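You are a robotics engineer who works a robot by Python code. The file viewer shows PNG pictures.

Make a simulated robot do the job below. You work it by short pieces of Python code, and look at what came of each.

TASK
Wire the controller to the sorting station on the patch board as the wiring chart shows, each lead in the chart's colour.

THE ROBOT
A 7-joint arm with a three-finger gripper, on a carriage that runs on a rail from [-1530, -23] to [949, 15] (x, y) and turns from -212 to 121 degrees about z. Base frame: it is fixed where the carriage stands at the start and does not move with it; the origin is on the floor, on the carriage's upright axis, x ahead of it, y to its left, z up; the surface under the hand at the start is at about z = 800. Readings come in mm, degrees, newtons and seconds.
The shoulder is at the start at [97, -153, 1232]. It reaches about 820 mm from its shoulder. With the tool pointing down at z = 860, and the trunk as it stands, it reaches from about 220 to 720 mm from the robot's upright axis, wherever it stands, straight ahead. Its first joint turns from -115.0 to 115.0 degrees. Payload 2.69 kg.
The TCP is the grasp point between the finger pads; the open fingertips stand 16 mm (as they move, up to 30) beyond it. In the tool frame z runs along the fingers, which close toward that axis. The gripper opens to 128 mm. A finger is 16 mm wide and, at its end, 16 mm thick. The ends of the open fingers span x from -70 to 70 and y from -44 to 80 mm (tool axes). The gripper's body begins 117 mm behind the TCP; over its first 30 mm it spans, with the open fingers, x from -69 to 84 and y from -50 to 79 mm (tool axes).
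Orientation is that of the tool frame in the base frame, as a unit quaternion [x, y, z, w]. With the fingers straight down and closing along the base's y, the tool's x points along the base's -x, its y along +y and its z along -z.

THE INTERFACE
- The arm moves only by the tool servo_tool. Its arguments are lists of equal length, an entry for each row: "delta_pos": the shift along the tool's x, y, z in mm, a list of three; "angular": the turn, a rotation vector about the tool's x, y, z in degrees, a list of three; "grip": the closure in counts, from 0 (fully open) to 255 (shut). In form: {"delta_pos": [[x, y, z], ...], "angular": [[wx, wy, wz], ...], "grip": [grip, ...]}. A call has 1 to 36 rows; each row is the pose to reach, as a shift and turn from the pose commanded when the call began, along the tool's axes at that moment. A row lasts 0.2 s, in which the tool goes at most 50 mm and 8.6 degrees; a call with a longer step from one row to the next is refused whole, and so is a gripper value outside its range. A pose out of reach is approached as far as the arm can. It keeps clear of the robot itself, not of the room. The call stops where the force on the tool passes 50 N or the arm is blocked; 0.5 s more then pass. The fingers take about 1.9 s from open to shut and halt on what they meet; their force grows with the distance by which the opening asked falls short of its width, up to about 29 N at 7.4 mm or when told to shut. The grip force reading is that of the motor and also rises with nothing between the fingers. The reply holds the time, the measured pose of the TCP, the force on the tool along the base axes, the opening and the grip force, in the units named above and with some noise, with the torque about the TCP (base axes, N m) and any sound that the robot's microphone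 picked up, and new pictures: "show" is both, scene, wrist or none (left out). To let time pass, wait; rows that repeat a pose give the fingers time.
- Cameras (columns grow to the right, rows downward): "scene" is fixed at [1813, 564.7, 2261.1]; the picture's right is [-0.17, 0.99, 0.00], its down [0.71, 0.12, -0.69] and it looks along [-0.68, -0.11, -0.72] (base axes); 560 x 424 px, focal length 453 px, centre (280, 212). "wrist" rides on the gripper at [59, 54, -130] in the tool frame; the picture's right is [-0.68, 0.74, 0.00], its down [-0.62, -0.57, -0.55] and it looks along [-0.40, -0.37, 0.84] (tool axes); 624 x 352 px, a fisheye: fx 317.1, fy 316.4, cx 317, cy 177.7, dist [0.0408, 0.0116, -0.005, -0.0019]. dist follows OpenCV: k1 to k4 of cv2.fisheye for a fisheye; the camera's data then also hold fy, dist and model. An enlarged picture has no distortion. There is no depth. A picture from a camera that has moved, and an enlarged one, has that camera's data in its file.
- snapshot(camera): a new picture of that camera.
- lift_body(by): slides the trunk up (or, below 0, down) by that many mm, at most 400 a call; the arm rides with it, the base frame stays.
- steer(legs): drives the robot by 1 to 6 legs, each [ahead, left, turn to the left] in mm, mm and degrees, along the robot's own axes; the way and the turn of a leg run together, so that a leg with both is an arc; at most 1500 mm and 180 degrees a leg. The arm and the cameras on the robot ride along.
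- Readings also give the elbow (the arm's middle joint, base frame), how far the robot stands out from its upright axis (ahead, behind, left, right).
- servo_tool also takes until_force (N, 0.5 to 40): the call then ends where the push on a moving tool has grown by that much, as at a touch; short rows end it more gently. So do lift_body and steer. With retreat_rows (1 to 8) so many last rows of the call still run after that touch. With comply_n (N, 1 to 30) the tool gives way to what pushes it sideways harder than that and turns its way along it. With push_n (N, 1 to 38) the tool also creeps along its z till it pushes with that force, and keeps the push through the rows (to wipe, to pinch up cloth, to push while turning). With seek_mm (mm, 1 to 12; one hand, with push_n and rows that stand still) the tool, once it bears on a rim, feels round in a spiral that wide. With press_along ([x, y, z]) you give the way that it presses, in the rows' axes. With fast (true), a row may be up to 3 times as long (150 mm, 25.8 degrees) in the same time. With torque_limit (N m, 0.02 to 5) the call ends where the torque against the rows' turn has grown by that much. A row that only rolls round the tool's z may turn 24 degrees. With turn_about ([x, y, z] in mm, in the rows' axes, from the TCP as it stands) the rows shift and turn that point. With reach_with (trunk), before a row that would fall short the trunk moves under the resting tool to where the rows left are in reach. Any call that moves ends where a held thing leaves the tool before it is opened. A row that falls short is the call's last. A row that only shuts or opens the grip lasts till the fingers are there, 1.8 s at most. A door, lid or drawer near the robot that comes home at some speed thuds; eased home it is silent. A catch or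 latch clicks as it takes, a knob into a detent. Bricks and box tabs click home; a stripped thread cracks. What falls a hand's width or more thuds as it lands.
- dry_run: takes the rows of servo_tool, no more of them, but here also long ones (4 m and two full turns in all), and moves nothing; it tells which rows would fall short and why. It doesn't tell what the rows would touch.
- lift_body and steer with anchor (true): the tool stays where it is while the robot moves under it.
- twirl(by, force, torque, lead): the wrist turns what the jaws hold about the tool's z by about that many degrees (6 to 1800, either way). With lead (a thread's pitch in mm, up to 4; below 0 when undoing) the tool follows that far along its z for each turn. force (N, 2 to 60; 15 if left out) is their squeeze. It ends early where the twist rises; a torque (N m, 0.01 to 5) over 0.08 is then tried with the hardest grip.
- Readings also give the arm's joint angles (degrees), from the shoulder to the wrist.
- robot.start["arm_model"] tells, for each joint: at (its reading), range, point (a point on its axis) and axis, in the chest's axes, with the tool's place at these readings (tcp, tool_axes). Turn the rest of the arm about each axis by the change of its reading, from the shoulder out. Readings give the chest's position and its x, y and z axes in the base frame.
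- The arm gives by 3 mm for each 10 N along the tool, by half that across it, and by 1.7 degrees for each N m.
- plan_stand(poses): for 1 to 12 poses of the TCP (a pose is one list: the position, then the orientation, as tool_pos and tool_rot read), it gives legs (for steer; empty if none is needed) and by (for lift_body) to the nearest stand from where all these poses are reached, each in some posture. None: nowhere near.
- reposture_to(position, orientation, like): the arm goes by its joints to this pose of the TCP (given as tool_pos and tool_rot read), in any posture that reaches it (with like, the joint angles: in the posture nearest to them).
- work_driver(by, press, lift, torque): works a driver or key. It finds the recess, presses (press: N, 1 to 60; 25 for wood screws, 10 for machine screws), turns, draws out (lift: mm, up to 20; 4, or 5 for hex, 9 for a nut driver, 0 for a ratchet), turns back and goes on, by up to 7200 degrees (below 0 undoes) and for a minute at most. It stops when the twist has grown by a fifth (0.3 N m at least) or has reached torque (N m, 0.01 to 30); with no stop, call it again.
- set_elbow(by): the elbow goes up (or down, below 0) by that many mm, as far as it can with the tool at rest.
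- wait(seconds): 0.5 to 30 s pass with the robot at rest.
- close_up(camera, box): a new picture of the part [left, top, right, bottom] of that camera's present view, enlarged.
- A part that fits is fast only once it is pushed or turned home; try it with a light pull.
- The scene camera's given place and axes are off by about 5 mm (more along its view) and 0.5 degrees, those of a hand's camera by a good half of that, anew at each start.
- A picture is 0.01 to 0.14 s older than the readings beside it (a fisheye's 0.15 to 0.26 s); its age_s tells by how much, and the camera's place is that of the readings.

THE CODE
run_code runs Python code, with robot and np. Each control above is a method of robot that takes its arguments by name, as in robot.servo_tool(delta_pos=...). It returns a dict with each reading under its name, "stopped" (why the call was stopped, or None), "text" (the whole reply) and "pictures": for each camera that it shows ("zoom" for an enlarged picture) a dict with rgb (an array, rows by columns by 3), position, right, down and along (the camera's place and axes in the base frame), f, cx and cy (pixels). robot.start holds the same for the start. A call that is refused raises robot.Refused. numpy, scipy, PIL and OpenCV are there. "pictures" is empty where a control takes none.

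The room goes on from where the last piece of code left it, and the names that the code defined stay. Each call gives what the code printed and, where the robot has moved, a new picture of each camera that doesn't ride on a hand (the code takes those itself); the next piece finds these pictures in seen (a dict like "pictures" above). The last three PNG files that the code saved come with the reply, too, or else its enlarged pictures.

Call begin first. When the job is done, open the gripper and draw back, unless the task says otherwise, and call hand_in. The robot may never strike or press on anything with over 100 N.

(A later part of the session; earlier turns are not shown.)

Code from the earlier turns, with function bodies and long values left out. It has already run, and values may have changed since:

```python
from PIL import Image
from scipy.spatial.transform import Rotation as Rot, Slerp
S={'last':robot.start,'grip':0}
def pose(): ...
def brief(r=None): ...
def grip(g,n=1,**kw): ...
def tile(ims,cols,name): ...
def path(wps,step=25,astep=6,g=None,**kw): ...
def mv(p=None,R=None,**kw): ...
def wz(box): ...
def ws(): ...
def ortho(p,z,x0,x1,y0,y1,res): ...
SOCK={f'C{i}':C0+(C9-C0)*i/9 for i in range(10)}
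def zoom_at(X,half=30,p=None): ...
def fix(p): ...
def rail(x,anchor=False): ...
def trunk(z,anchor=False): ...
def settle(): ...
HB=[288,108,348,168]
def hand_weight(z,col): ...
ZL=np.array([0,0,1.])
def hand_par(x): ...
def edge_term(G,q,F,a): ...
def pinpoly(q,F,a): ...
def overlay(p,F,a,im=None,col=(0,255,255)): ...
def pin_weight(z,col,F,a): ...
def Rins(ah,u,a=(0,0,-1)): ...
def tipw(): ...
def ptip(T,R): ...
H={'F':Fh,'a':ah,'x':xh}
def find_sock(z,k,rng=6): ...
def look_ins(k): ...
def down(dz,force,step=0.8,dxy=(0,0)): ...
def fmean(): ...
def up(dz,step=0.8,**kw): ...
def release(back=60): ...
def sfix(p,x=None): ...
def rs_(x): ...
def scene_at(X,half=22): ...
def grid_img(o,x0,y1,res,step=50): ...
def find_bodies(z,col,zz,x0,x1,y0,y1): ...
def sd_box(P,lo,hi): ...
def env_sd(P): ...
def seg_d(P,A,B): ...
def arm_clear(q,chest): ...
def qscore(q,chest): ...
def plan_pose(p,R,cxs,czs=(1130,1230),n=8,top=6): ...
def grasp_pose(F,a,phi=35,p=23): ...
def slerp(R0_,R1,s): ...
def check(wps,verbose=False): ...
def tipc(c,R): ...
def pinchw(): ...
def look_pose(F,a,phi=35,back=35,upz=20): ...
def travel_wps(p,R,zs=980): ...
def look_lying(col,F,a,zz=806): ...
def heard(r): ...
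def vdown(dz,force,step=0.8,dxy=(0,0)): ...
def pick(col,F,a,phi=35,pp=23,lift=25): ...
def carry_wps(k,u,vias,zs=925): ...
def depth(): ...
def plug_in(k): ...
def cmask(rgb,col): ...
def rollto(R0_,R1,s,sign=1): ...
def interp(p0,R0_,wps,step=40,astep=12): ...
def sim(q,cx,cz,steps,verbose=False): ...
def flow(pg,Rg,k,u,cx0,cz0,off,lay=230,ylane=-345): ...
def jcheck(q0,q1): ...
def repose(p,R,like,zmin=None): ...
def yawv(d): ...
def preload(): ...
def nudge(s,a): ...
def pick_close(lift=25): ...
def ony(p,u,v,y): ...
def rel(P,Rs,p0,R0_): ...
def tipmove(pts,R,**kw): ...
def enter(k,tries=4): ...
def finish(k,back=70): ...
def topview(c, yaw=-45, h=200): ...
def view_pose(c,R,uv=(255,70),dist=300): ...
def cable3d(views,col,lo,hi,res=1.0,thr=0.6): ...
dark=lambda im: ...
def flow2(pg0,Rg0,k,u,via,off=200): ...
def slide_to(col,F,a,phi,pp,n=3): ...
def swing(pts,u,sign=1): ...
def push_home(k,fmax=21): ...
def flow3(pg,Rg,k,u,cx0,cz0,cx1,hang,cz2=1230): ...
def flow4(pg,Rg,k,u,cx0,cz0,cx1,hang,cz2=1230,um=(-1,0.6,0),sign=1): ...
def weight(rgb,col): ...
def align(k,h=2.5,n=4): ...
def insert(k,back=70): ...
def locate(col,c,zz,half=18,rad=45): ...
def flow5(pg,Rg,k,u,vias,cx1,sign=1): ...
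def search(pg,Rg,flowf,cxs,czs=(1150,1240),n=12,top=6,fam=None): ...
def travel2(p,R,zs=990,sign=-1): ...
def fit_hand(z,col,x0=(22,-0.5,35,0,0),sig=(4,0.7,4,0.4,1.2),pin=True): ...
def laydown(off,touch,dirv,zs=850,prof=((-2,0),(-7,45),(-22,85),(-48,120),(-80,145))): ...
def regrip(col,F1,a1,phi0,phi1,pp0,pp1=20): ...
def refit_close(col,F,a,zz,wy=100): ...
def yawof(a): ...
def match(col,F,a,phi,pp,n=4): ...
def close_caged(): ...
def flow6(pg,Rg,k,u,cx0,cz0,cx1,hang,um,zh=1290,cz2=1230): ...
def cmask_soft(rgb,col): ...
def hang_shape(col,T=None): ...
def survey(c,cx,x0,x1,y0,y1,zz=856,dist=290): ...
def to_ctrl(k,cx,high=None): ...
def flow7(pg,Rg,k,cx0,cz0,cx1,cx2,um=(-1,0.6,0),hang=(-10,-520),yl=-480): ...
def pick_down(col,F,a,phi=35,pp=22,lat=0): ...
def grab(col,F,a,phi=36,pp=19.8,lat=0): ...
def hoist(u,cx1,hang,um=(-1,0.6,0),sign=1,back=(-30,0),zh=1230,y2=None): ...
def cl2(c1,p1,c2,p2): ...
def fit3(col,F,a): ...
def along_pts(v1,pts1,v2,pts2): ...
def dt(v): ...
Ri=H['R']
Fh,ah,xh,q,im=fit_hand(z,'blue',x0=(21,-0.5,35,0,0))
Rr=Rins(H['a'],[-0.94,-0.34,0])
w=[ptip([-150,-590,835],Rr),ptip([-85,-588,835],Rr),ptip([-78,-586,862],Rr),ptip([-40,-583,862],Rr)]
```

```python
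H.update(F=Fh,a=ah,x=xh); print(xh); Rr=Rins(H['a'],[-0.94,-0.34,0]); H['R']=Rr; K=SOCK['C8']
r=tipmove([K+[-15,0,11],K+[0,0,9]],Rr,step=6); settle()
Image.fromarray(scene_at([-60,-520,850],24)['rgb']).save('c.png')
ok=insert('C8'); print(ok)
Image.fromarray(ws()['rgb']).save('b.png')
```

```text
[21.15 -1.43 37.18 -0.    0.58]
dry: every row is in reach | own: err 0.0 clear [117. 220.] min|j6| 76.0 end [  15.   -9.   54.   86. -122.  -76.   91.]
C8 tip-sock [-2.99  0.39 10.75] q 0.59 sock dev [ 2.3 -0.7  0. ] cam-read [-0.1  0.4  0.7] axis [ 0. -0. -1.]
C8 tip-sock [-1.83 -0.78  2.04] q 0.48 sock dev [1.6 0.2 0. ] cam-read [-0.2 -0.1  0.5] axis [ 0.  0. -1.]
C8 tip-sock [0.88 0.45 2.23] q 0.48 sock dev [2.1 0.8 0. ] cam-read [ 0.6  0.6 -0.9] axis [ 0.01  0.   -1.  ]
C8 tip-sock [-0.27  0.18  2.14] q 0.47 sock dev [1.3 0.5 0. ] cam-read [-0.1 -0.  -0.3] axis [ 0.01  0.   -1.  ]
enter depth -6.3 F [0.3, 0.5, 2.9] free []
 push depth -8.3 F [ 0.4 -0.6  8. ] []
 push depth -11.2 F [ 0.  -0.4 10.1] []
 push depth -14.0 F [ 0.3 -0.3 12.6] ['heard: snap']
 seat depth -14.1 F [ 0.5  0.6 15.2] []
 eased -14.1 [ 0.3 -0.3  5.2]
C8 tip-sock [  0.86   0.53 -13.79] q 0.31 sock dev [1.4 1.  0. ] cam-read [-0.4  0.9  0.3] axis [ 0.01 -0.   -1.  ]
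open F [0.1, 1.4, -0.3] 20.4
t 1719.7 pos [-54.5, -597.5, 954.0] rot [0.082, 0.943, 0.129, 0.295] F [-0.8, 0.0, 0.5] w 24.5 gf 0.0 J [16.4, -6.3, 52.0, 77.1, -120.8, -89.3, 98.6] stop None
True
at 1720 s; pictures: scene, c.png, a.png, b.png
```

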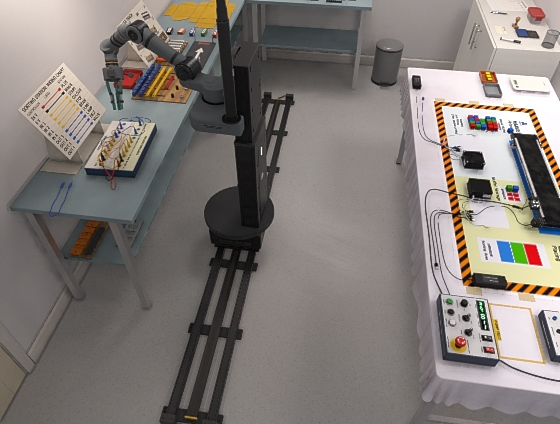

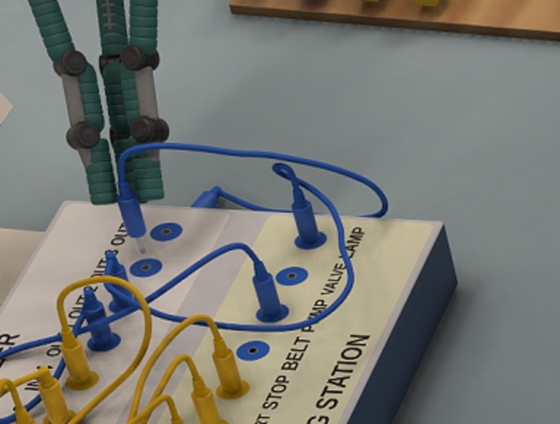

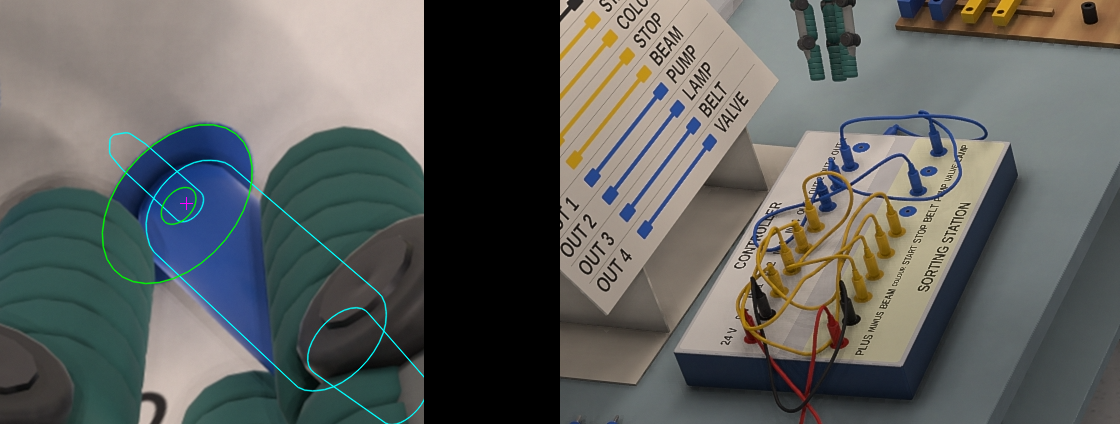

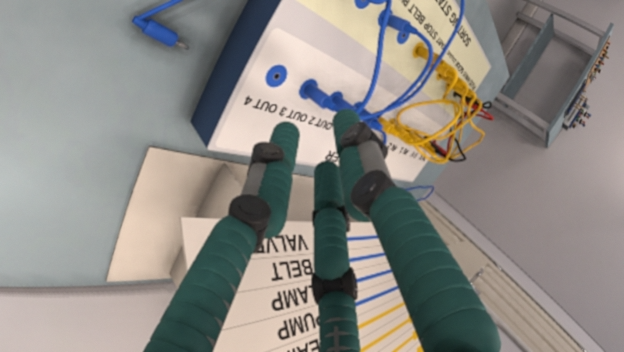

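```python
p,R=pose(); R=Ri
w=[(p+[-10,0,40],pose()[1]),(np.array([-190,-480,1000.]),R)]
if check(w): path(w,step=15)
settle(); v=fix(ws())
o=grid_img(ortho(v,804,-260,40,-660,-360,0.5),-260,-360,0.5,50)
z=fix(zoom_at([-110,-570,806],45)); f=find_bodies(z,'blue',806,-170,-70,-640,-500)
zs_=scene_at([-90,-500,840],20); tile([o,zs_['rgb']],2,'a.png'); V1=v
```

```text
dry: every row is in reach | own: err 0.0 clear [156. 143.] min|j6| 77.0 end [  31.    2.   28.  112. -126.  -77.   87.]
blue centre,yaw [-110.81 -590.71  354.53] q 0.64 0.61
at 1724 s; pictures: scene, a.png
```

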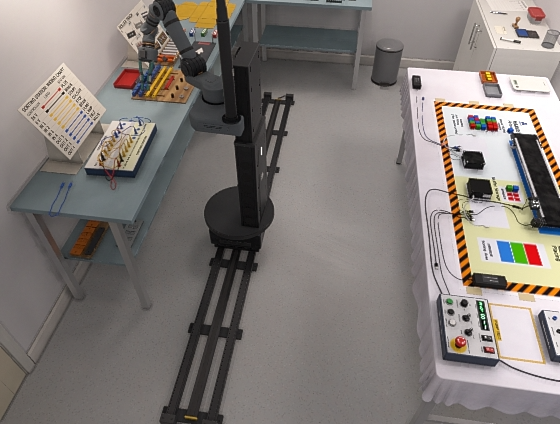

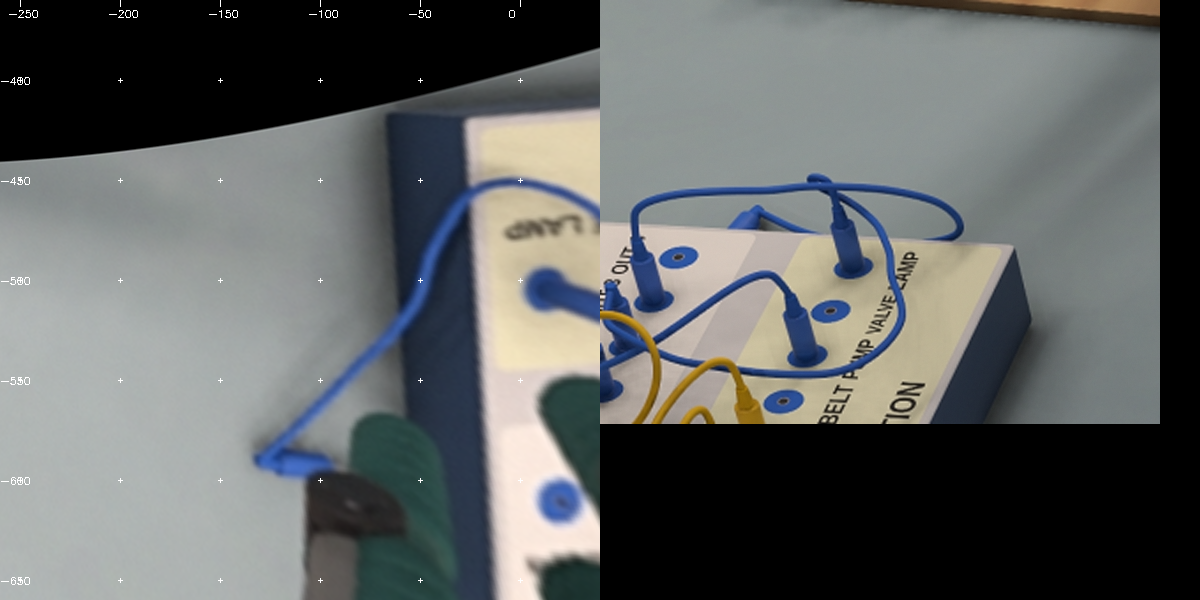

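```python
Fp,ap=f[0][:2]
rail(-170); trunk(1190); brief()
lp,Rg=look_pose(Fp,ap,42,back=38,upz=22)
w=travel2(lp,Rg,zs=960,sign=-1)
ok=check(w)
if ok:
    path(w,step=15,astep=6,g=212)
    F_,a_,q,im=look_lying('blue',Fp,ap,806); brief(); v=fix(ws())
    o=grid_img(ortho(v,806,-170,-50,-630,-510,0.2),-170,-510,0.2,20)
    tile([im,o],2,'a.png'); Image.fromarray(v['rgb']).save('b.png')
```

```text
t 1726.3 pos [-286.5, -483.3, 1042.6] rot [0.249, 0.919, 0.074, 0.297] F [-0.2, 0.0, 0.5] w 24.5 gf 0.0 J [30.6, 1.8, 28.4, 111.6, -125.7, -77.1, 87.3] stop None
dry: every row is in reach | own: err 0.0 clear [ 82. 142.] min|j6| 64.0 end [  30.  -14.   71.   90. -100.  -64. -111.]
lying [-109.83 -591.14   -4.31] q 0.87 moved [ 1.  -0.2  0. ]
t 1736.0 pos [-175.1, -585.9, 852.6] rot [0.87, -0.277, 0.399, -0.087] F [0.8, 0.1, -0.6] w 21.5 gf 0.2 J [31.2, -14.5, 71.3, 90.2, -99.7, -63.9, -110.4] stop None
at 1736 s; pictures: scene, a.png, b.png
```

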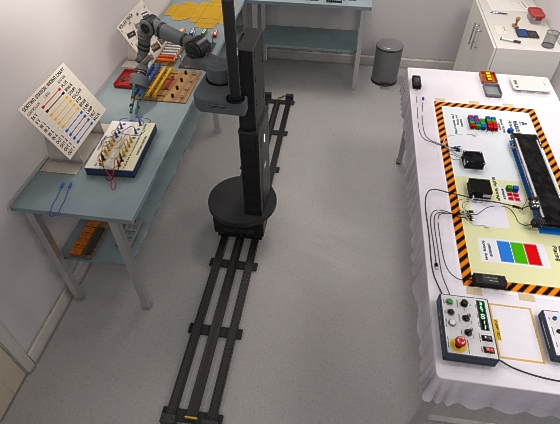

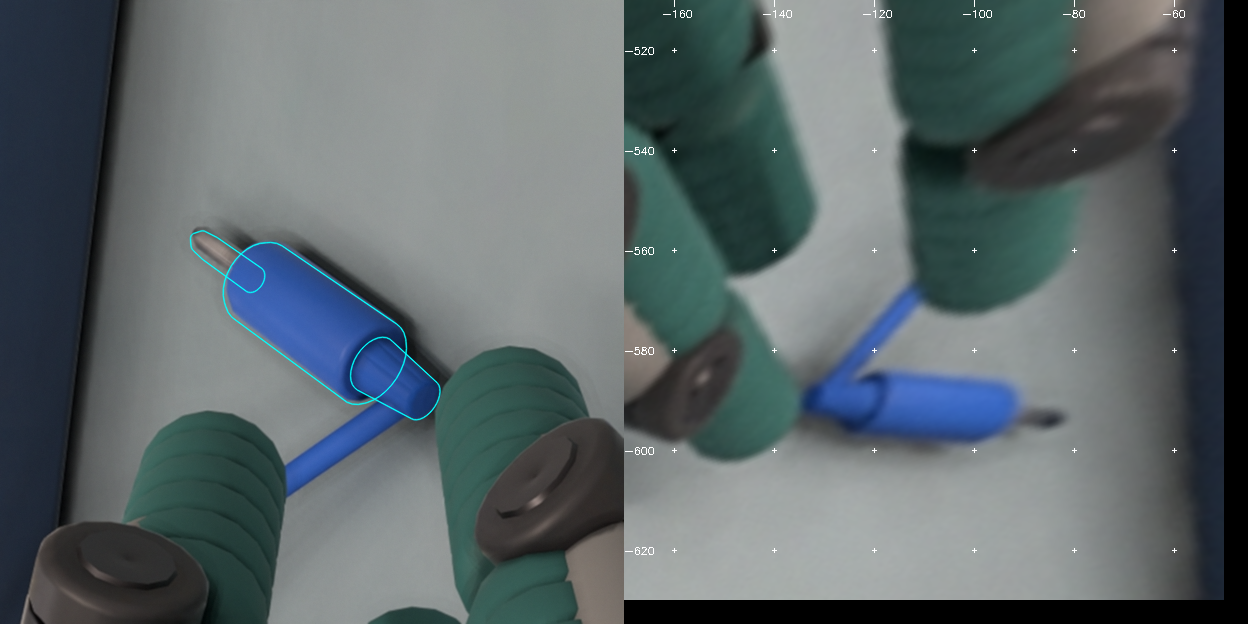

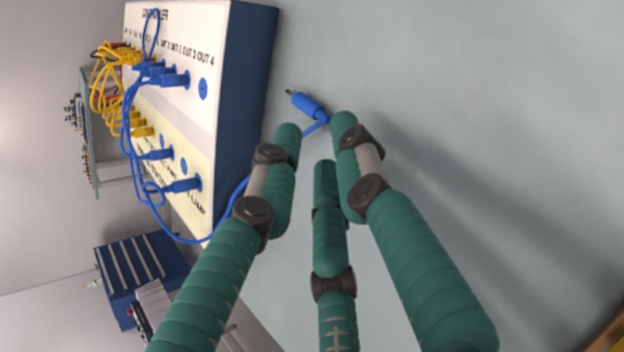

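```python
Lh=np.cross(ZL,a_)
pg,Rg=grasp_pose(F_,a_,42,20)
path([(pg+[0,0,22],Rg)],step=10,g=212); mv(pg+[0,0,16],Rg,step=4,until_force=5)
F2,a2,q,z,im0=refit_close('blue',F_,a_,806); pg2,_=grasp_pose(F2,a_,42,4); d=pg2-Lh*1.0-z['tcp']; print(q,d.round(1),(F2-F_).round(1))
p,R=pose(); mv(p+[d[0],d[1],0],Rg,step=4); settle()
r=vdown(21,3.5,0.9); print(bool(r['stopped']),pose()[0][2]-pg[2],fmean())
z0=wz([260,80,400,220]); z=fix(z0); tile([im0,overlay(z,F2,a_)],2,'a.png'); print((grasp_pose(F2,a_,42,4)[0]-z['tcp']).round(1))
```

```text
0.96174365 [ 17.1  -3.8 -16.6] [-0.4 -1.2  0. ]
True 2.7543924071718493 [-0.16 -0.18  0.18]
[-1.2  1.5 -2.2]
at 1746 s; pictures: scene, a.png
```

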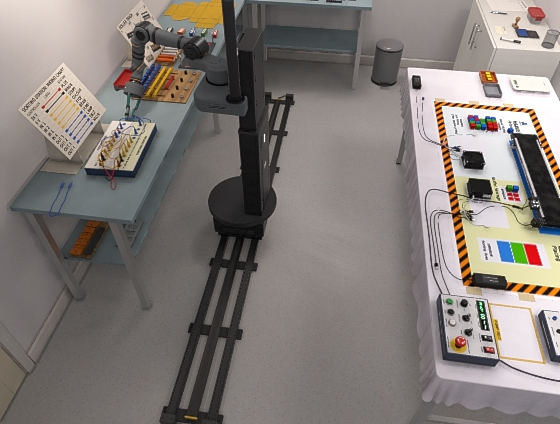

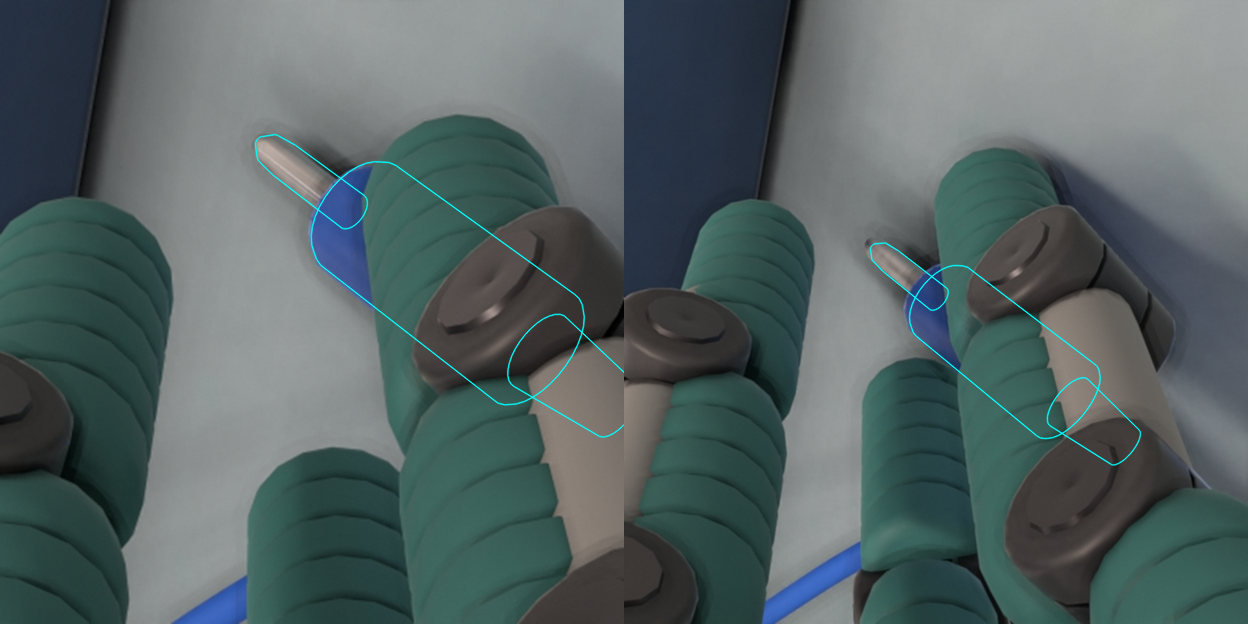

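```python
grip(219,1); vdown(3,4,0.5); preload(); r=grip(255,2); print(r['grip_width'],r['grip_force'])
p,R=pose(); mv(p+[0,0,12],R,step=4); settle(); brief()
Image.fromarray(wz([260,80,400,220])['rgb']).save('a.png')
q0=np.array(S['last']['joint angles']); cx0,_,cz0=S['last']['chest position']
for F1,yw in (([-125,-650,806],-42),([-135,-640,806],-48)):
    F1=np.array(F1,float);a1=yawv(yw); print(sim(q0,cx0,cz0,[('p',[grasp_pose(F1,a1,42,3),grasp_pose(F1,a1,35,20)])],True))
```

```text
16.1 28.9
t 1752.1 pos [-115.3, -593.6, 841.4] rot [0.872, -0.268, 0.4, -0.091] F [-0.2, -0.8, -0.5] w 16.1 gf 29.4 J [27.0, -17.4, 72.8, 91.0, -93.8, -61.0, -113.2] stop None
   -171.4 1191.4 [  31.  -15.   76.  113.  -39.  -70. -141.] 29 [ 48. 165.]
(np.float64(29.08400699545419), array([  31.31,  -14.94,   76.27,  113.47,  -38.53,  -70.28, -140.68]))
   -171.4 1191.4 [  31.  -15.   77.  121.  -27.  -77. -144.] 28 [ 51. 135.]
(np.float64(27.67351275951185), array([  30.9 ,  -14.64,   76.84,  120.72,  -27.32,  -77.45, -144.33]))
at 1752 s; pictures: scene, a.png
```

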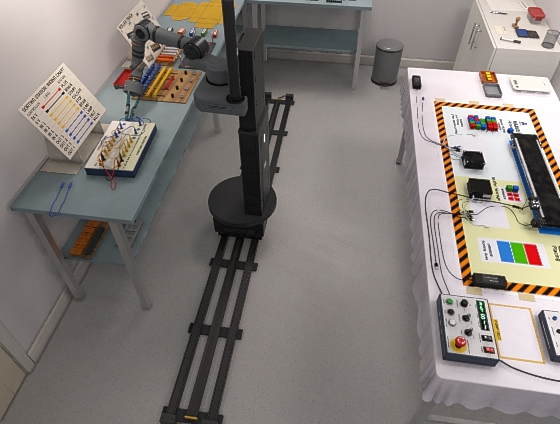

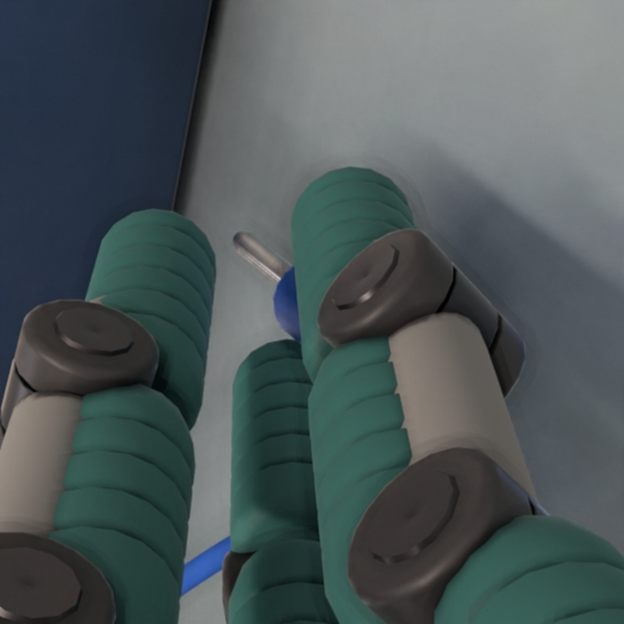

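```python
a1=yawv(-48); F1=np.array([-98,-652,806.])
pa,Ra=grasp_pose(np.array([-190,-620,806.]),yawv(-25),42,3); pb,Rb=grasp_pose(F1,a1,42,3)
w=[(pa+[0,0,14],Ra),(pb+[-10,0,14],Rb),(pb+[0,0,12],Rb)]
if check(w): path(w,step=8,astep=4)
settle(); brief(); tile([scene_at([-110,-550,830],24)['rgb'],ws()['rgb']],2,'a.png')
```

```text
dry: every row is in reach | own: err 0.2 clear [ 72. 146.] min|j6| 55.0 end [  20.  -17.   68.  122.  -23.  -65. -141.]
t 1758.2 pos [-110.4, -638.3, 841.6] rot [0.711, -0.574, 0.401, 0.063] F [-0.3, -0.2, -0.2] w 16.1 gf 29.1 J [19.4, -17.2, 67.9, 121.8, -23.1, -64.4, -141.1] stop None
at 1758 s; pictures: scene, a.png
```

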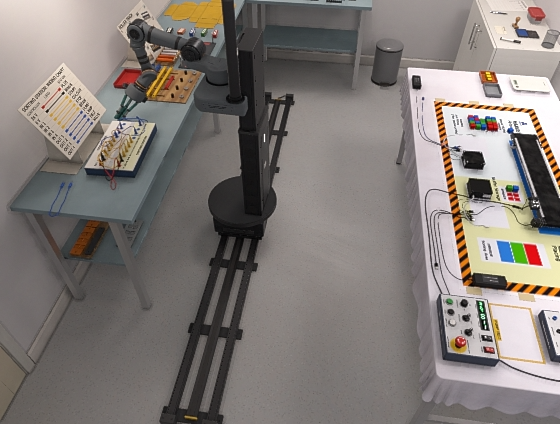

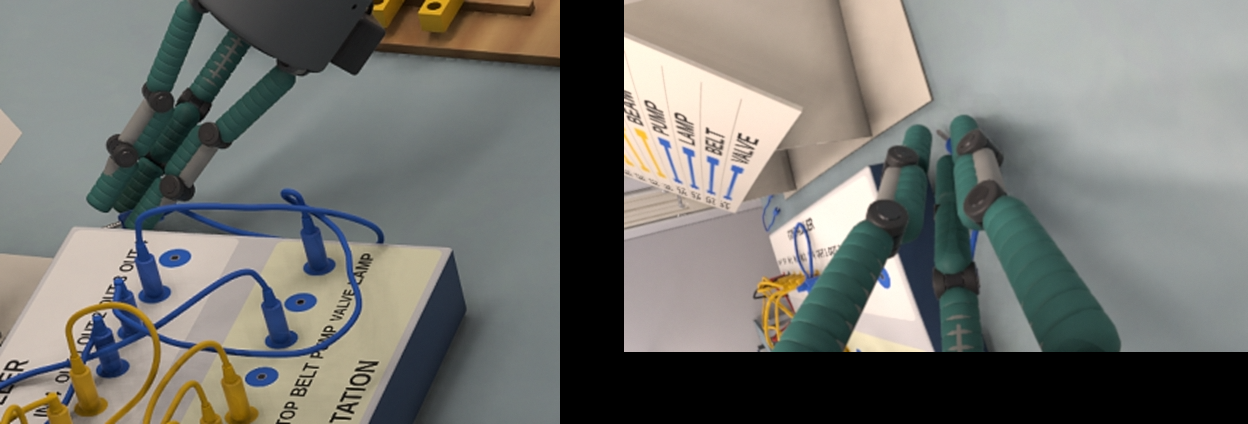

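```python
Fr=regrip('blue',F1,a1,42,35,3,pp1=19.8); print(Fr); brief()
tile([H['im0'],wz([230,40,430,240])['rgb']],2,'a.png')
```

```text
dry: every row is in reach | own: err 0.1 clear [ 74. 134.] min|j6| 64.0 end [  23.  -16.   77.  121.  -21.  -79. -142.]
set [-0.1  0.9  0.6] True
q 0.93 along -4.5 lat 0.3 dz -2.2 yaw -48.5
q 0.92 along -2.2 lat 0.2 dz -1.4 yaw -48.4
q 0.93 along -0.1 lat 0.8 dz -2.4 yaw -48.5
[-102.93 -645.96  806.  ]
t 1768.8 pos [-129.8, -618.6, 831.7] rot [0.689, -0.558, 0.457, 0.071] F [-0.9, -0.4, -0.3] w 20.4 gf 0.0 J [23.7, -15.4, 76.5, 122.0, -21.9, -79.8, -143.0] stop None
at 1769 s; pictures: scene, a.png
```

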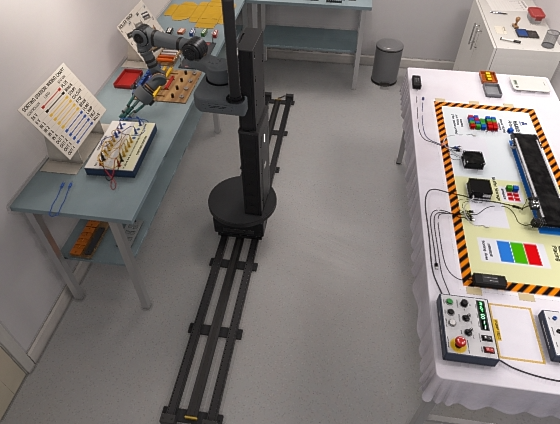

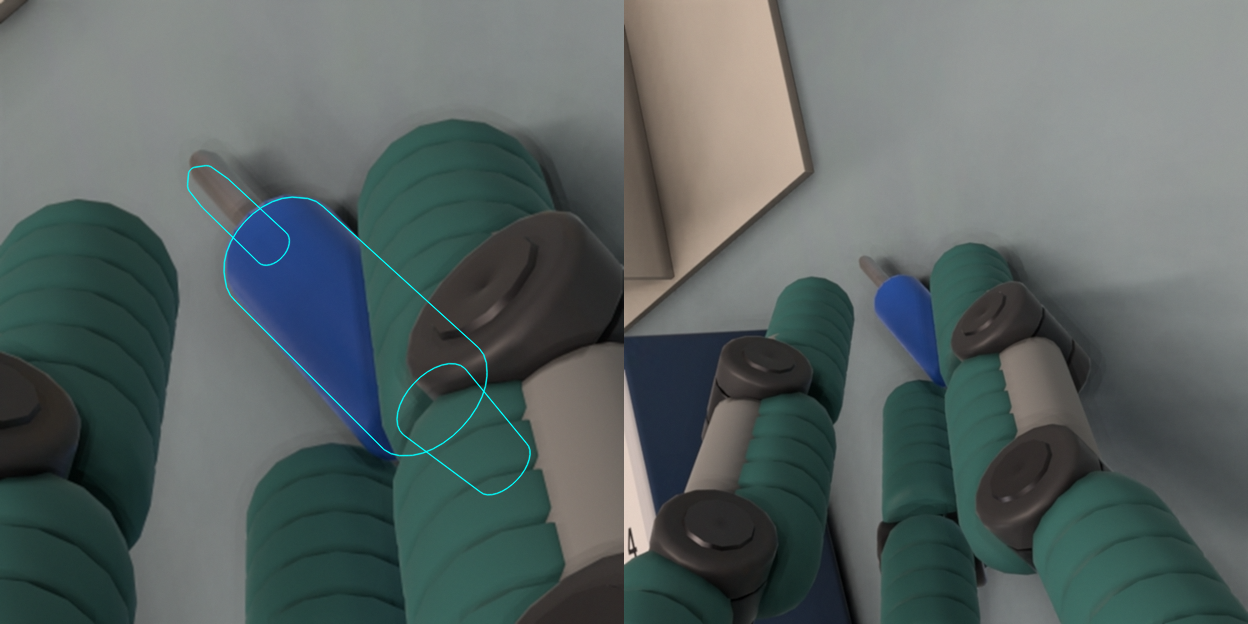

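```python
Fq,aq,dy,al=match('blue',Fr,a1,35,19.8,n=3)
r=vdown(5,4,0.7); grip(219,1); vdown(3,4,0.5); preload()
F2,a2,q,z,im=refit_close('blue',Fq,aq,806,0.3); pg2,Rg=grasp_pose(F2,a2,35,19.8); d=pg2-z['tcp']; print(round(q,2),d@a2,d@np.cross(ZL,a2),d[2],yawof(a2),S['last']['wrist_force'])
if abs(d@a2+0.3)>1.5:
    nudge(d@a2+0.3,a2); F2,a2,q,z,im=refit_close('blue',F2,a2,806,0.3); pg2,Rg=grasp_pose(F2,a2,35,19.8); d=pg2-z['tcp']; print(round(q,2),d@a2,d@np.cross(ZL,a2),d[2])
H['im0']=im; H['pp']=21
if -2<d@a2<1.2: print(pick_close())
else: Image.fromarray(im).save('a.png')
```

```text
q 0.93 along -0.6 lat 3.2 dz -2.4 yaw -52.8 mismatch -5.1
q 0.93 along 0.2 lat 0.7 dz -1.7 yaw -54.3 mismatch -1.8
0.93 -0.14577580133792967 1.185731685566522 -1.1117681235746204 -54.6835199991619 [1.1, 1.3, 6.8]
closed w 15.8 25.6 [-1.0, -0.2, 4.5]
lifted w 15.8
hand [20.59 -1.43 36.35  0.19  1.05] 0.84
True
at 1780 s; pictures: scene, a.png
```

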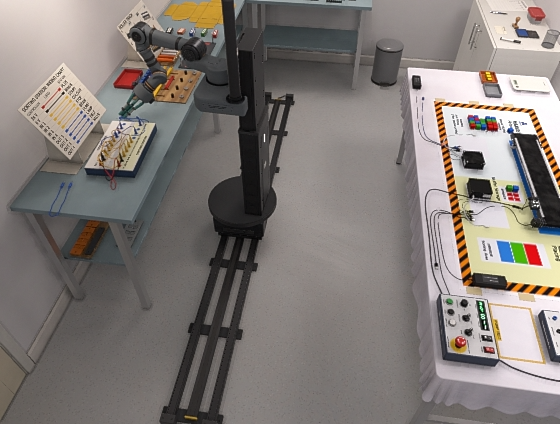

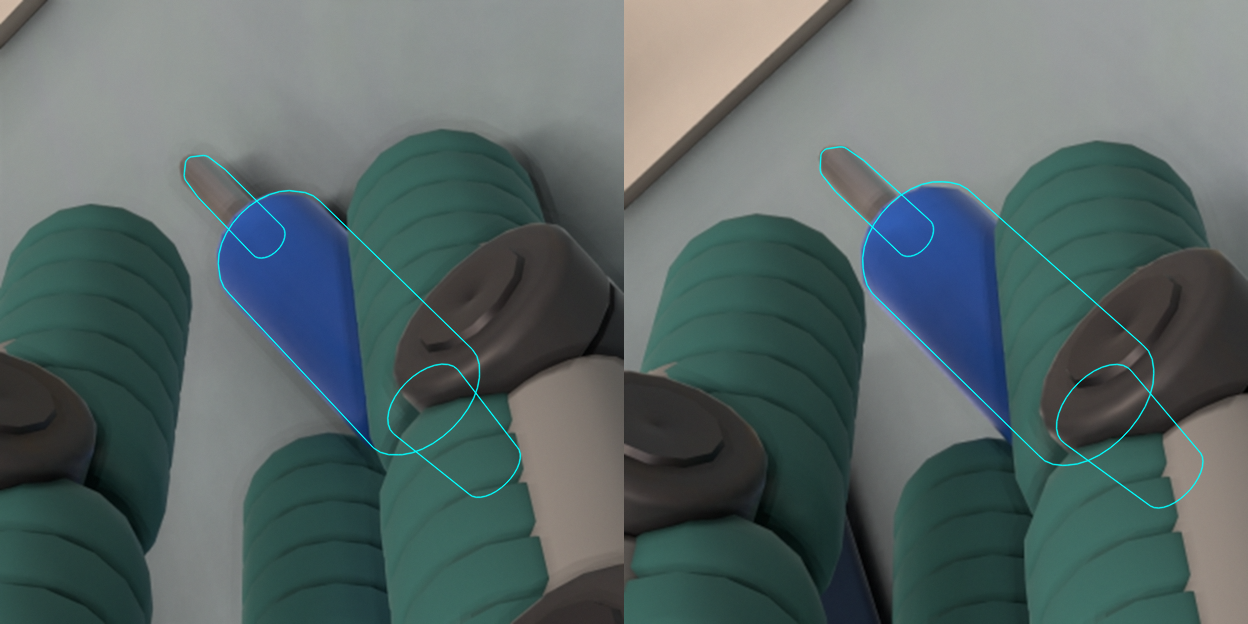

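```python
q0=np.array(S['last']['joint angles']); cx0,_,cz0=S['last']['chest position']; p,R=pose(); T=tipw()
Rz=Rot.from_euler('z',35,degrees=True).as_matrix()@R; Rx=Rins(H['a'],[-1,0,0]); Ry=Rins(H['a'],[0,1,0]); Rxy=Rins(H['a'],[-1,1,0]); K=SOCK['S6']
def flowS6(cxa,cxb,cz1,cz2,xs=-110):
    w1=[ptip(T+[-15,10,50],R),ptip([-130,-590,930],Rz)]
    dz=cz1-cz0
    w2=[ptip(np.array([-130,-590,930+dz])+(np.array([xs,-560,1130])-[-130,-590,930+dz])*s,rollto(Rz,Rx,s,1)) for s in (.25,.5,.75,1)]
    x1=xs+cxa-cx0
    return [('p',w1),('trunk',cz1),('p',w2),('rail',cxa),('p',[ptip([cxa-120,-550,1100],Rxy),ptip([200-(cxb-cxa),-540,1090],Ry)]),('rail',cxb),('p',[ptip([200,-530,1040],Ry)]),('trunk',cz2),('p',[ptip(K+[30,-10,90],Ry),ptip(K,Ry)])]
for a in [(50,380,1300,1240),(100,400,1300,1240),(100,420,1340,1240),(0,400,1340,1260)]:
    print(a); print(sim(q0,cx0,cz0,flowS6(*a),True)[0])
```

```text
(50, 380, 1300, 1240)
   -171.5 1191.8 [  40.  -17.   54.  112.  -85.  -67. -115.] 23 [120.  89.]
   -171.5 1300 [  21.   -7.   26.  107. -118.  -73.  103.] 41 [282. 155.]
   50 1300 [  9.  41.  11. 146. -69. -30.  71.] -26 [340.  95.]
   380 1300 [ -3.  59.  26. 146. -54. -37.  50.] -3 [367.  95.]
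   380 1240 [ 10.  64.  58. 125. -56. -44.  34.] 8 [189. 104.]
-25.615922170790792
(100, 400, 1300, 1240)
   -171.5 1191.8 [  40.  -17.   54.  112.  -85.  -67. -115.] 23 [120.  89.]
   -171.5 1300 [  21.   -7.   26.  107. -118.  -73.  103.] 41 [282. 155.]
   100 1300 [ 18.  30.  11. 146. -67. -30.  70.] -22 [341.  95.]
   400 1300 [  5.  51.  26. 146. -53. -37.  50.] -6 [367.  95.]
   400 1240 [ 18.  56.  58. 125. -55. -44.  35.] 8 [189. 104.]
-22.246261143640407
(100, 420, 1340, 1240)
   -171.5 1191.8 [  40.  -17.   54.  112.  -85.  -67. -115.] 23 [120.  89.]
   -171.5 1340 [  21.   -8.   31.  110. -117.  -66.   94.] 40 [317. 154.]
   100 1340 [ 19.  32.  23. 146. -51. -35.  52.] -13 [341.  95.]
   420 1340 [ 13.  42.  36. 146. -39. -43.  37.] 2 [367.  95.]
   420 1240 [ 30.  41.  58. 126. -50. -44.  33.] 8 [189. 103.]
-12.541488818840975
(0, 400, 1340, 1260)
   -171.5 1191.8 [  40.  -17.   54.  112.  -85.  -67. -115.] 23 [120.  89.]
   -171.5 1340 [  21.   -8.   31.  110. -117.  -66.   94.] 40 [317. 154.]
   0 1340 [  9.  44.  22. 146. -53. -36.  53.] -18 [341.  95.]
   400 1340 [  3.  53.  36. 145. -41. -43.  38.] 3 [367.  96.]
   400 1260 [ 20.  53.  62. 124. -50. -45.  31.] 10 [189. 105.]
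-18.15322401008869
at 1780 s; pictures: none, as the robot has not moved
```

```python
def flowS6(cxb,cz1,cz2,z3=1040,y3=-550):
    w1=[ptip(T+[-15,10,50],R),ptip([-130,-590,930],Rz)]
    dz=cz1-cz0
    w2=[ptip(np.array([-130,-590,930+dz])+(np.array([-110,-560,1130])-[-130,-590,930+dz])*s,rollto(Rz,Rx,s,1)) for s in (.25,.5,.75,1)]
    cxa=0; x1=-110+cxa-cx0
    return [('p',w1),('trunk',cz1),('p',w2),('rail',cxa),('p',[ptip([x1-60,-555,1120],Rx)]),('rail',140),('p',[ptip([140,y3,z3+20],Rx),ptip([200-(cxb-140),y3,z3],Rx)]),('rail',cxb),('p',[ptip([200,y3,z3],Rxy),ptip([200,y3,z3],Ry)]),('p',[ptip([150,-520,1010],Ry)]),('trunk',cz2),('p',[ptip(K+[30,-10,90],Ry),ptip(K,Ry)])]
for a in [(420,1300,1260),(460,1300,1260),(460,1340,1290),(500,1320,1270)]:
    print(a); print(sim(q0,cx0,cz0,flowS6(*a),True)[0])
```

```text
(420, 1300, 1260)
   -171.5 1191.8 [  40.  -17.   54.  112.  -85.  -67. -115.] 23 [120.  89.]
   -171.5 1300 [  21.   -7.   26.  107. -118.  -73.  103.] 41 [282. 155.]
   0 1300 [  26.   -5.   30.  103. -120.  -77.  100.] 44 [321. 169.]
   140 1300 [  40.    2.   59.   64. -122.  -99.  100.] 26 [286. 168.]
   420 1300 [ 14.  37.  26. 143. -51. -35.  52.] 9 [306. 107.]
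   420 1300 [ 20.  40.  34. 140. -54. -39.  47.] 12 [338. 111.]
   420 1260 [ 26.  45.  62. 123. -51. -45.  33.] 22 [189. 125.]
9.481071547023987
(460, 1300, 1260)
   -171.5 1191.8 [  40.  -17.   54.  112.  -85.  -67. -115.] 23 [120.  89.]
   -171.5 1300 [  21.   -7.   26.  107. -118.  -73.  103.] 41 [282. 155.]
   0 1300 [  26.   -5.   30.  103. -120.  -77.  100.] 44 [321. 169.]
   140 1300 [  42.    2.   67.   46. -117. -113.  109.] 12 [287. 168.]
   460 1300 [ 16.  39.  29. 136. -64. -34.  62.] 27 [306. 134.]
   460 1300 [ 22.  42.  37. 132. -66. -37.  57.] 32 [338. 141.]
   460 1260 [ 28.  45.  63. 114. -64. -41.  44.] 43 [189. 158.]
12.465420488004028
(460, 1340, 1290)
   -171.5 1191.8 [  40.  -17.   54.  112.  -85.  -67. -115.] 23 [120.  89.]
   -171.5 1340 [  21.   -8.   31.  110. -117.  -66.   94.] 40 [317. 154.]
   0 1340 [  26.   -5.   35.  106. -120.  -70.   92.] 44 [321. 166.]
   140 1340 [  42.    2.   72.   46. -120. -107.  104.] 18 [287. 169.]
   460 1340 [ 13.  44.  38. 134. -53. -38.  49.] 31 [306. 140.]
   460 1340 [ 20.  45.  45. 130. -58. -40.  46.] 37 [338. 147.]
   460 1290 [ 29.  44.  69. 110. -60. -42.  40.] 48 [189. 158.]
18.13202556480671
(500, 1320, 1270)
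   -171.5 1191.8 [  40.  -17.   54.  112.  -85.  -67. -115.] 23 [120.  89.]
   -171.5 1320 [  21.   -7.   28.  109. -118.  -69.   98.] 41 [301. 155.]
   0 1320 [  26.   -5.   32.  105. -120.  -73.   96.] 44 [321. 169.]
   140 1320 [  51.   -5.   83.   15. -104. -133.  127.] -6 [287. 168.]
   500 1320 [ 111. -134.   97.    3. -127. -121.  171.] -583 [309. 149.]
   500 1320 [ 111. -134.  101.    3. -135. -120.  171.] -587 [301. 136.]
   500 1270 [ 111. -134.  113.    3. -150. -107.  153.] -627 [143. 105.]
-626.6892863461275
at 1780 s; pictures: none, as the robot has not moved
```

```python
st=flowS6(450,1340,1290)
ok=check(st[0][1])
if ok:
    r=path(st[0][1],step=12,astep=5); r=trunk(1340)
    if check(st[2][1]): r=path(st[2][1],step=15,astep=5)
settle(); brief(); print(tipw(),fmean())
z=wz(HB);Fh,ah,xh,q,im=fit_hand(z,'blue',x0=(21,-0.5,35,0,0)); print(xh,q)
tile([im,scene_at([-60,-540,980],42)['rgb']],2,'a.png')
```

```text
dry: every row is in reach | own: err 0.0 clear [113.  89.] min|j6| 64.0 end [  37.  -17.   54.  112.  -85.  -67. -115.]
dry: every row is in reach | own: err 0.1 clear [317. 153.] min|j6| 47.0 end [  18.   -8.   31.  111. -117.  -65.   94.]
t 1794.2 pos [-134.2, -558.0, 1182.1] rot [0.25, 0.917, 0.071, 0.303] F [-1.2, -0.6, 0.0] w 15.8 gf 25.5 J [18.3, -8.0, 30.8, 110.8, -117.3, -65.0, 94.2] stop None
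[-109.45 -558.38 1129.02] [-0.12 -0.11 -0.5 ]
[20.24 -1.4  37.28  0.14  1.12] 0.82913065
at 1795 s; pictures: scene, a.png
```

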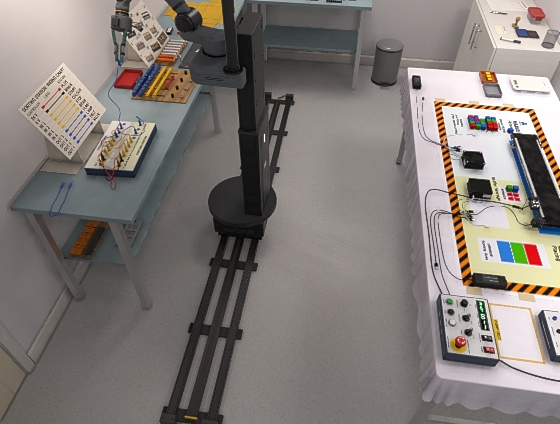

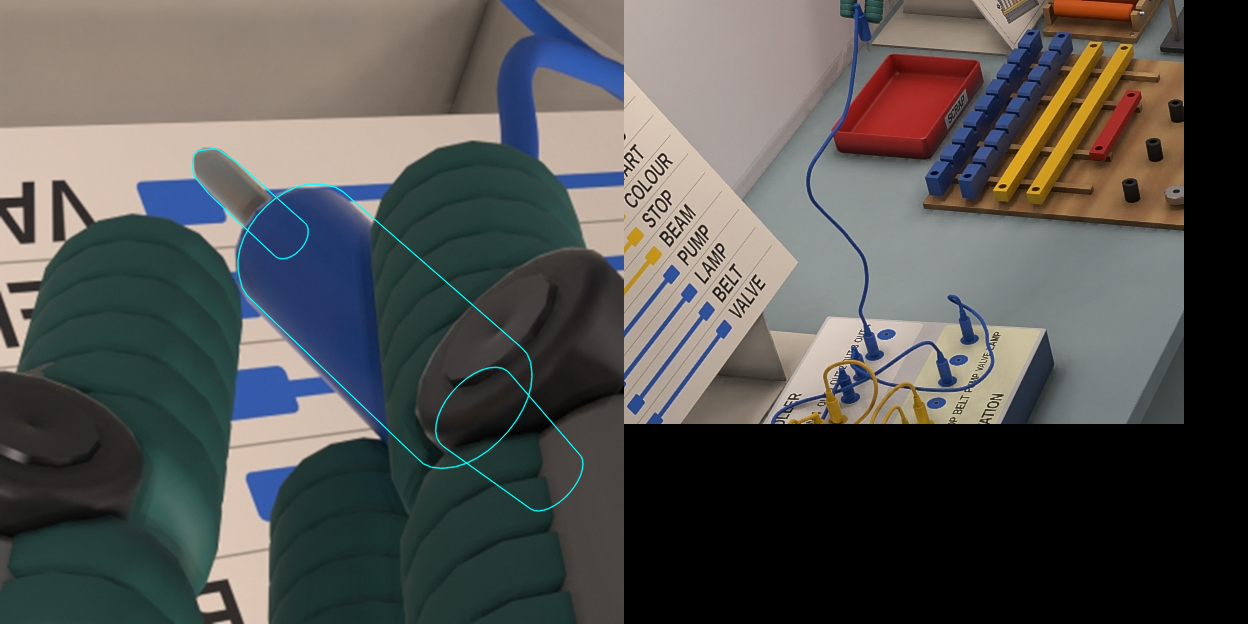

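```python
rail(-20); tipmove([[20,-555,1115]],Rx,step=12); rail(120); print(tipw())
tipmove([[195,-550,1045]],Rx,step=10); settle(); im1=scene_at([90,-550,950],36)['rgb']
r=rail(290,anchor=True); print(tipw()); brief()
w=[ptip([195,-550,1045],Rins(H['a'],[-1,0.3,0]))]
if check(w): path(w,step=10,astep=4)
r=rail(440,anchor=True); print(tipw()); brief()
tile([im1,scene_at([90,-550,950],36)['rgb']],2,'a.png')
```

```text
dry: every row is in reach | own: err 0.0 clear [319. 163.] min|j6| 65.0 end [  20.   -7.   34.  110. -118.  -65.   90.]
[ 162.08 -554.93 1114.33]
dry: every row is in reach | own: err 0.0 clear [282. 158.] min|j6| 52.0 end [  18.   -9.   43.  115. -110.  -52.   74.]
[ 194.7  -550.33 1046.63]
t 1806.5 pos [169.7, -550.0, 1099.6] rot [0.25, 0.916, 0.072, 0.305] F [-0.1, 0.7, 0.4] w 15.8 gf 25.9 J [29.7, -1.5, 51.3, 93.1, -123.3, -71.3, 84.5] stop None
dry: every row is in reach | own: err 0.0 clear [300. 167.] min|j6| 56.0 end [  30.    1.   45.  110. -114.  -56.   77.]
[ 190.29 -549.16 1043.57]
t 1811.7 pos [166.6, -541.6, 1096.6] rot [0.381, 0.87, 0.026, 0.311] F [-0.5, 0.0, -0.1] w 15.8 gf 26.2 J [39.9, 3.6, 58.1, 77.1, -122.2, -79.7, 94.2] stop None
at 1812 s; pictures: scene, a.png
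```

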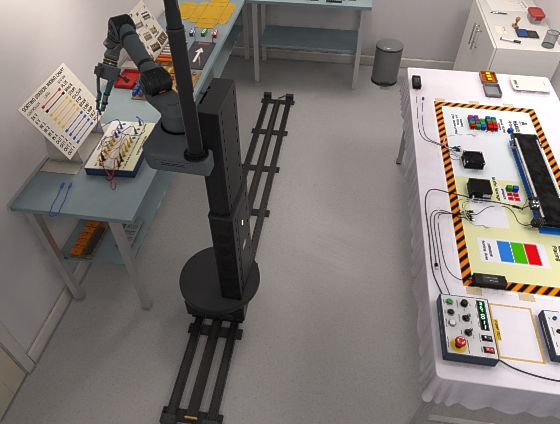

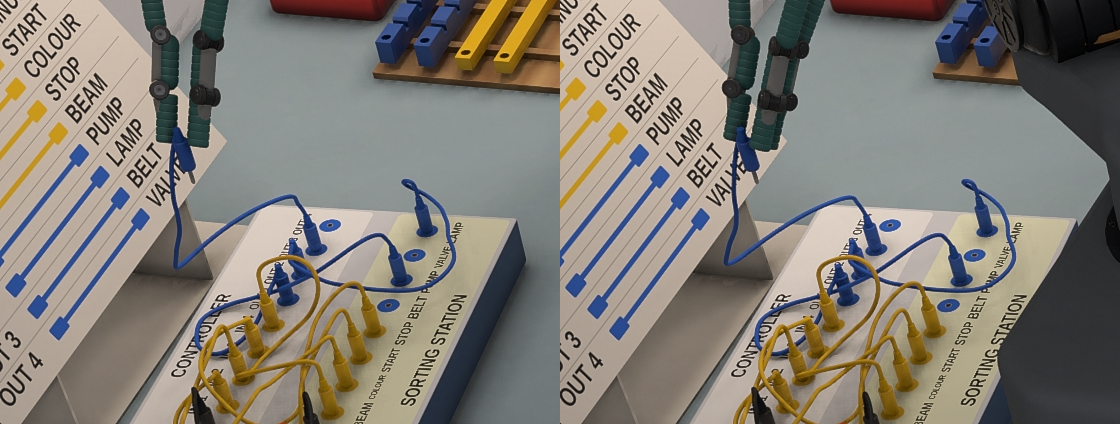

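```python
w=[ptip([190,-550,1045],Rxy),ptip([185,-545,1040],Ry),ptip([150,-520,1010],Ry)]
if check(w):
    path(w,step=12,astep=5); trunk(1290)
    z=wz(HB);Fh,ah,xh,q,im=fit_hand(z,'blue',x0=(21,-0.5,35,0,0)); print(xh,q)
    r=tipmove([K+[25,-8,95],K+[0,-2,75]],Ry,step=8); settle(); brief()
    z=wz(HB);Fh2,ah2,xh2,q2,im2=fit_hand(z,'blue',x0=(21,-0.5,35,0,0)); print(xh2,q2,H['x'])
    tile([im,im2],2,'a.png'); Image.fromarray(ws()['rgb']).save('b.png')
```

```text
dry: every row is in reach | own: err 0.2 clear [337. 120.] min|j6| 39.0 end [ 19.  39.  44. 136. -46. -43.  38.]
(body-only fit)
[20.43 -1.98 35.68  0.21  0.79] 0.7106431
dry: every row is in reach | own: err 0.0 clear [260. 135.] min|j6| 42.0 end [ 30.  37.  52. 127. -57. -42.  41.]
t 1820.7 pos [79.2, -458.5, 976.0] rot [0.825, 0.471, -0.165, 0.266] F [0.2, 0.5, 0.0] w 15.8 gf 25.0 J [30.1, 36.7, 52.9, 126.5, -56.5, -42.2, 40.2] stop None
(body-only fit)
[20.31 -1.84 35.73  0.17  0.8 ] 0.7255032 [20.59 -1.43 36.35  0.19  1.05]
at 1821 s; pictures: scene, a.png, b.png
```

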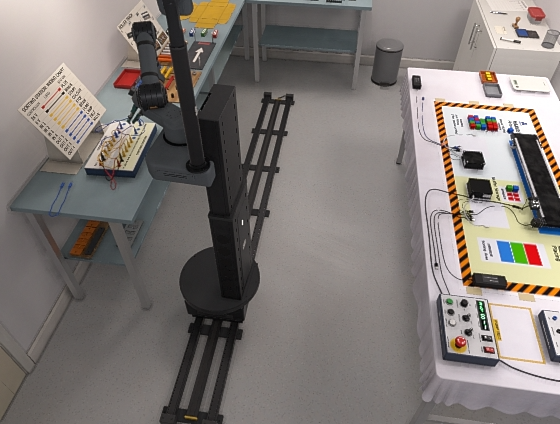

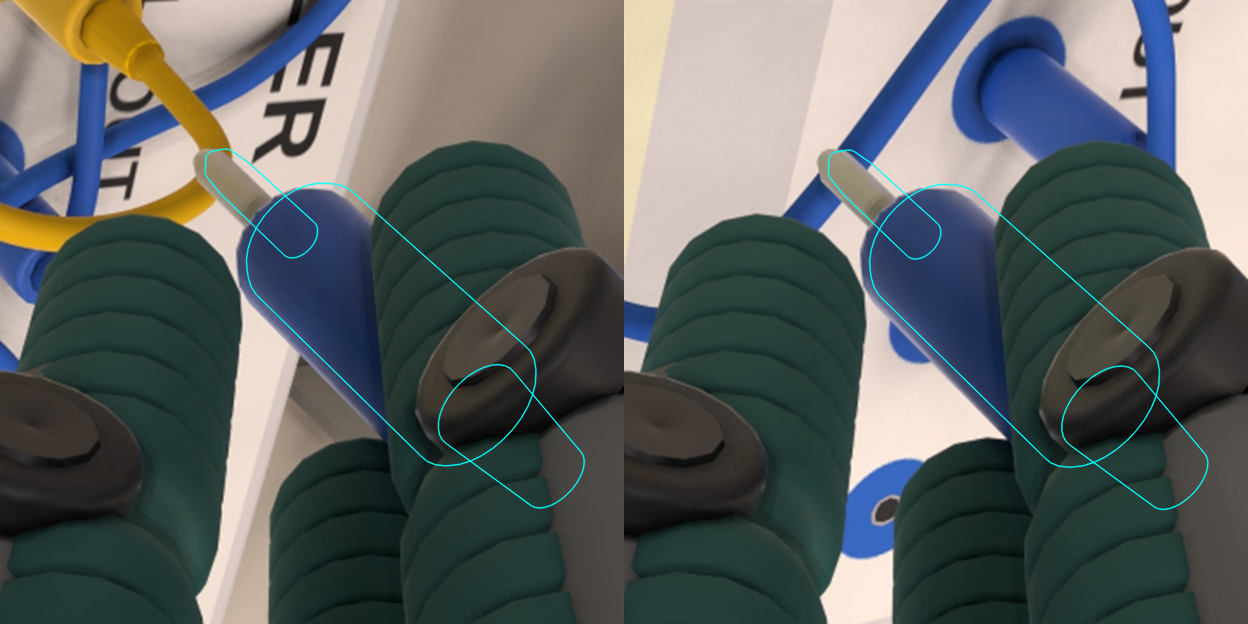

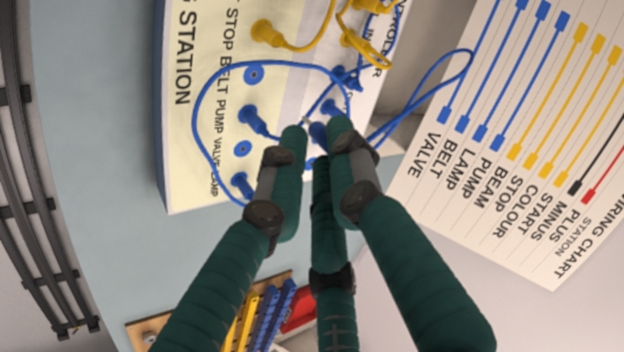

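```python
H['R']=Ry
r=tipmove([K+[-2,-2,45],K+[-1,0,9]],Ry,step=5,until_force=4); print(r['stopped'])
d,q,im=look_ins('S6'); tile([im,wz([180,0,400,200])['rgb']],2,'a.png'); brief()
```

```text
dry: every row is in reach | own: err 0.0 clear [197. 157.] min|j6| 43.0 end [ 28.  40.  66. 119. -50. -45.  33.]
None
S6 tip-sock [-1.26  1.81  9.32] q 0.5 sock dev [-1.  -1.4  0. ] cam-read [-0.7 -0.8  0.6] axis [-0.01 -0.01 -1.  ]
t 1824.5 pos [76.9, -455.1, 911.2] rot [0.824, 0.472, -0.169, 0.265] F [0.6, 0.7, 0.4] w 15.8 gf 25.8 J [28.1, 40.0, 66.5, 118.8, -49.5, -45.3, 31.7] stop None
at 1825 s; pictures: scene, a.png
```

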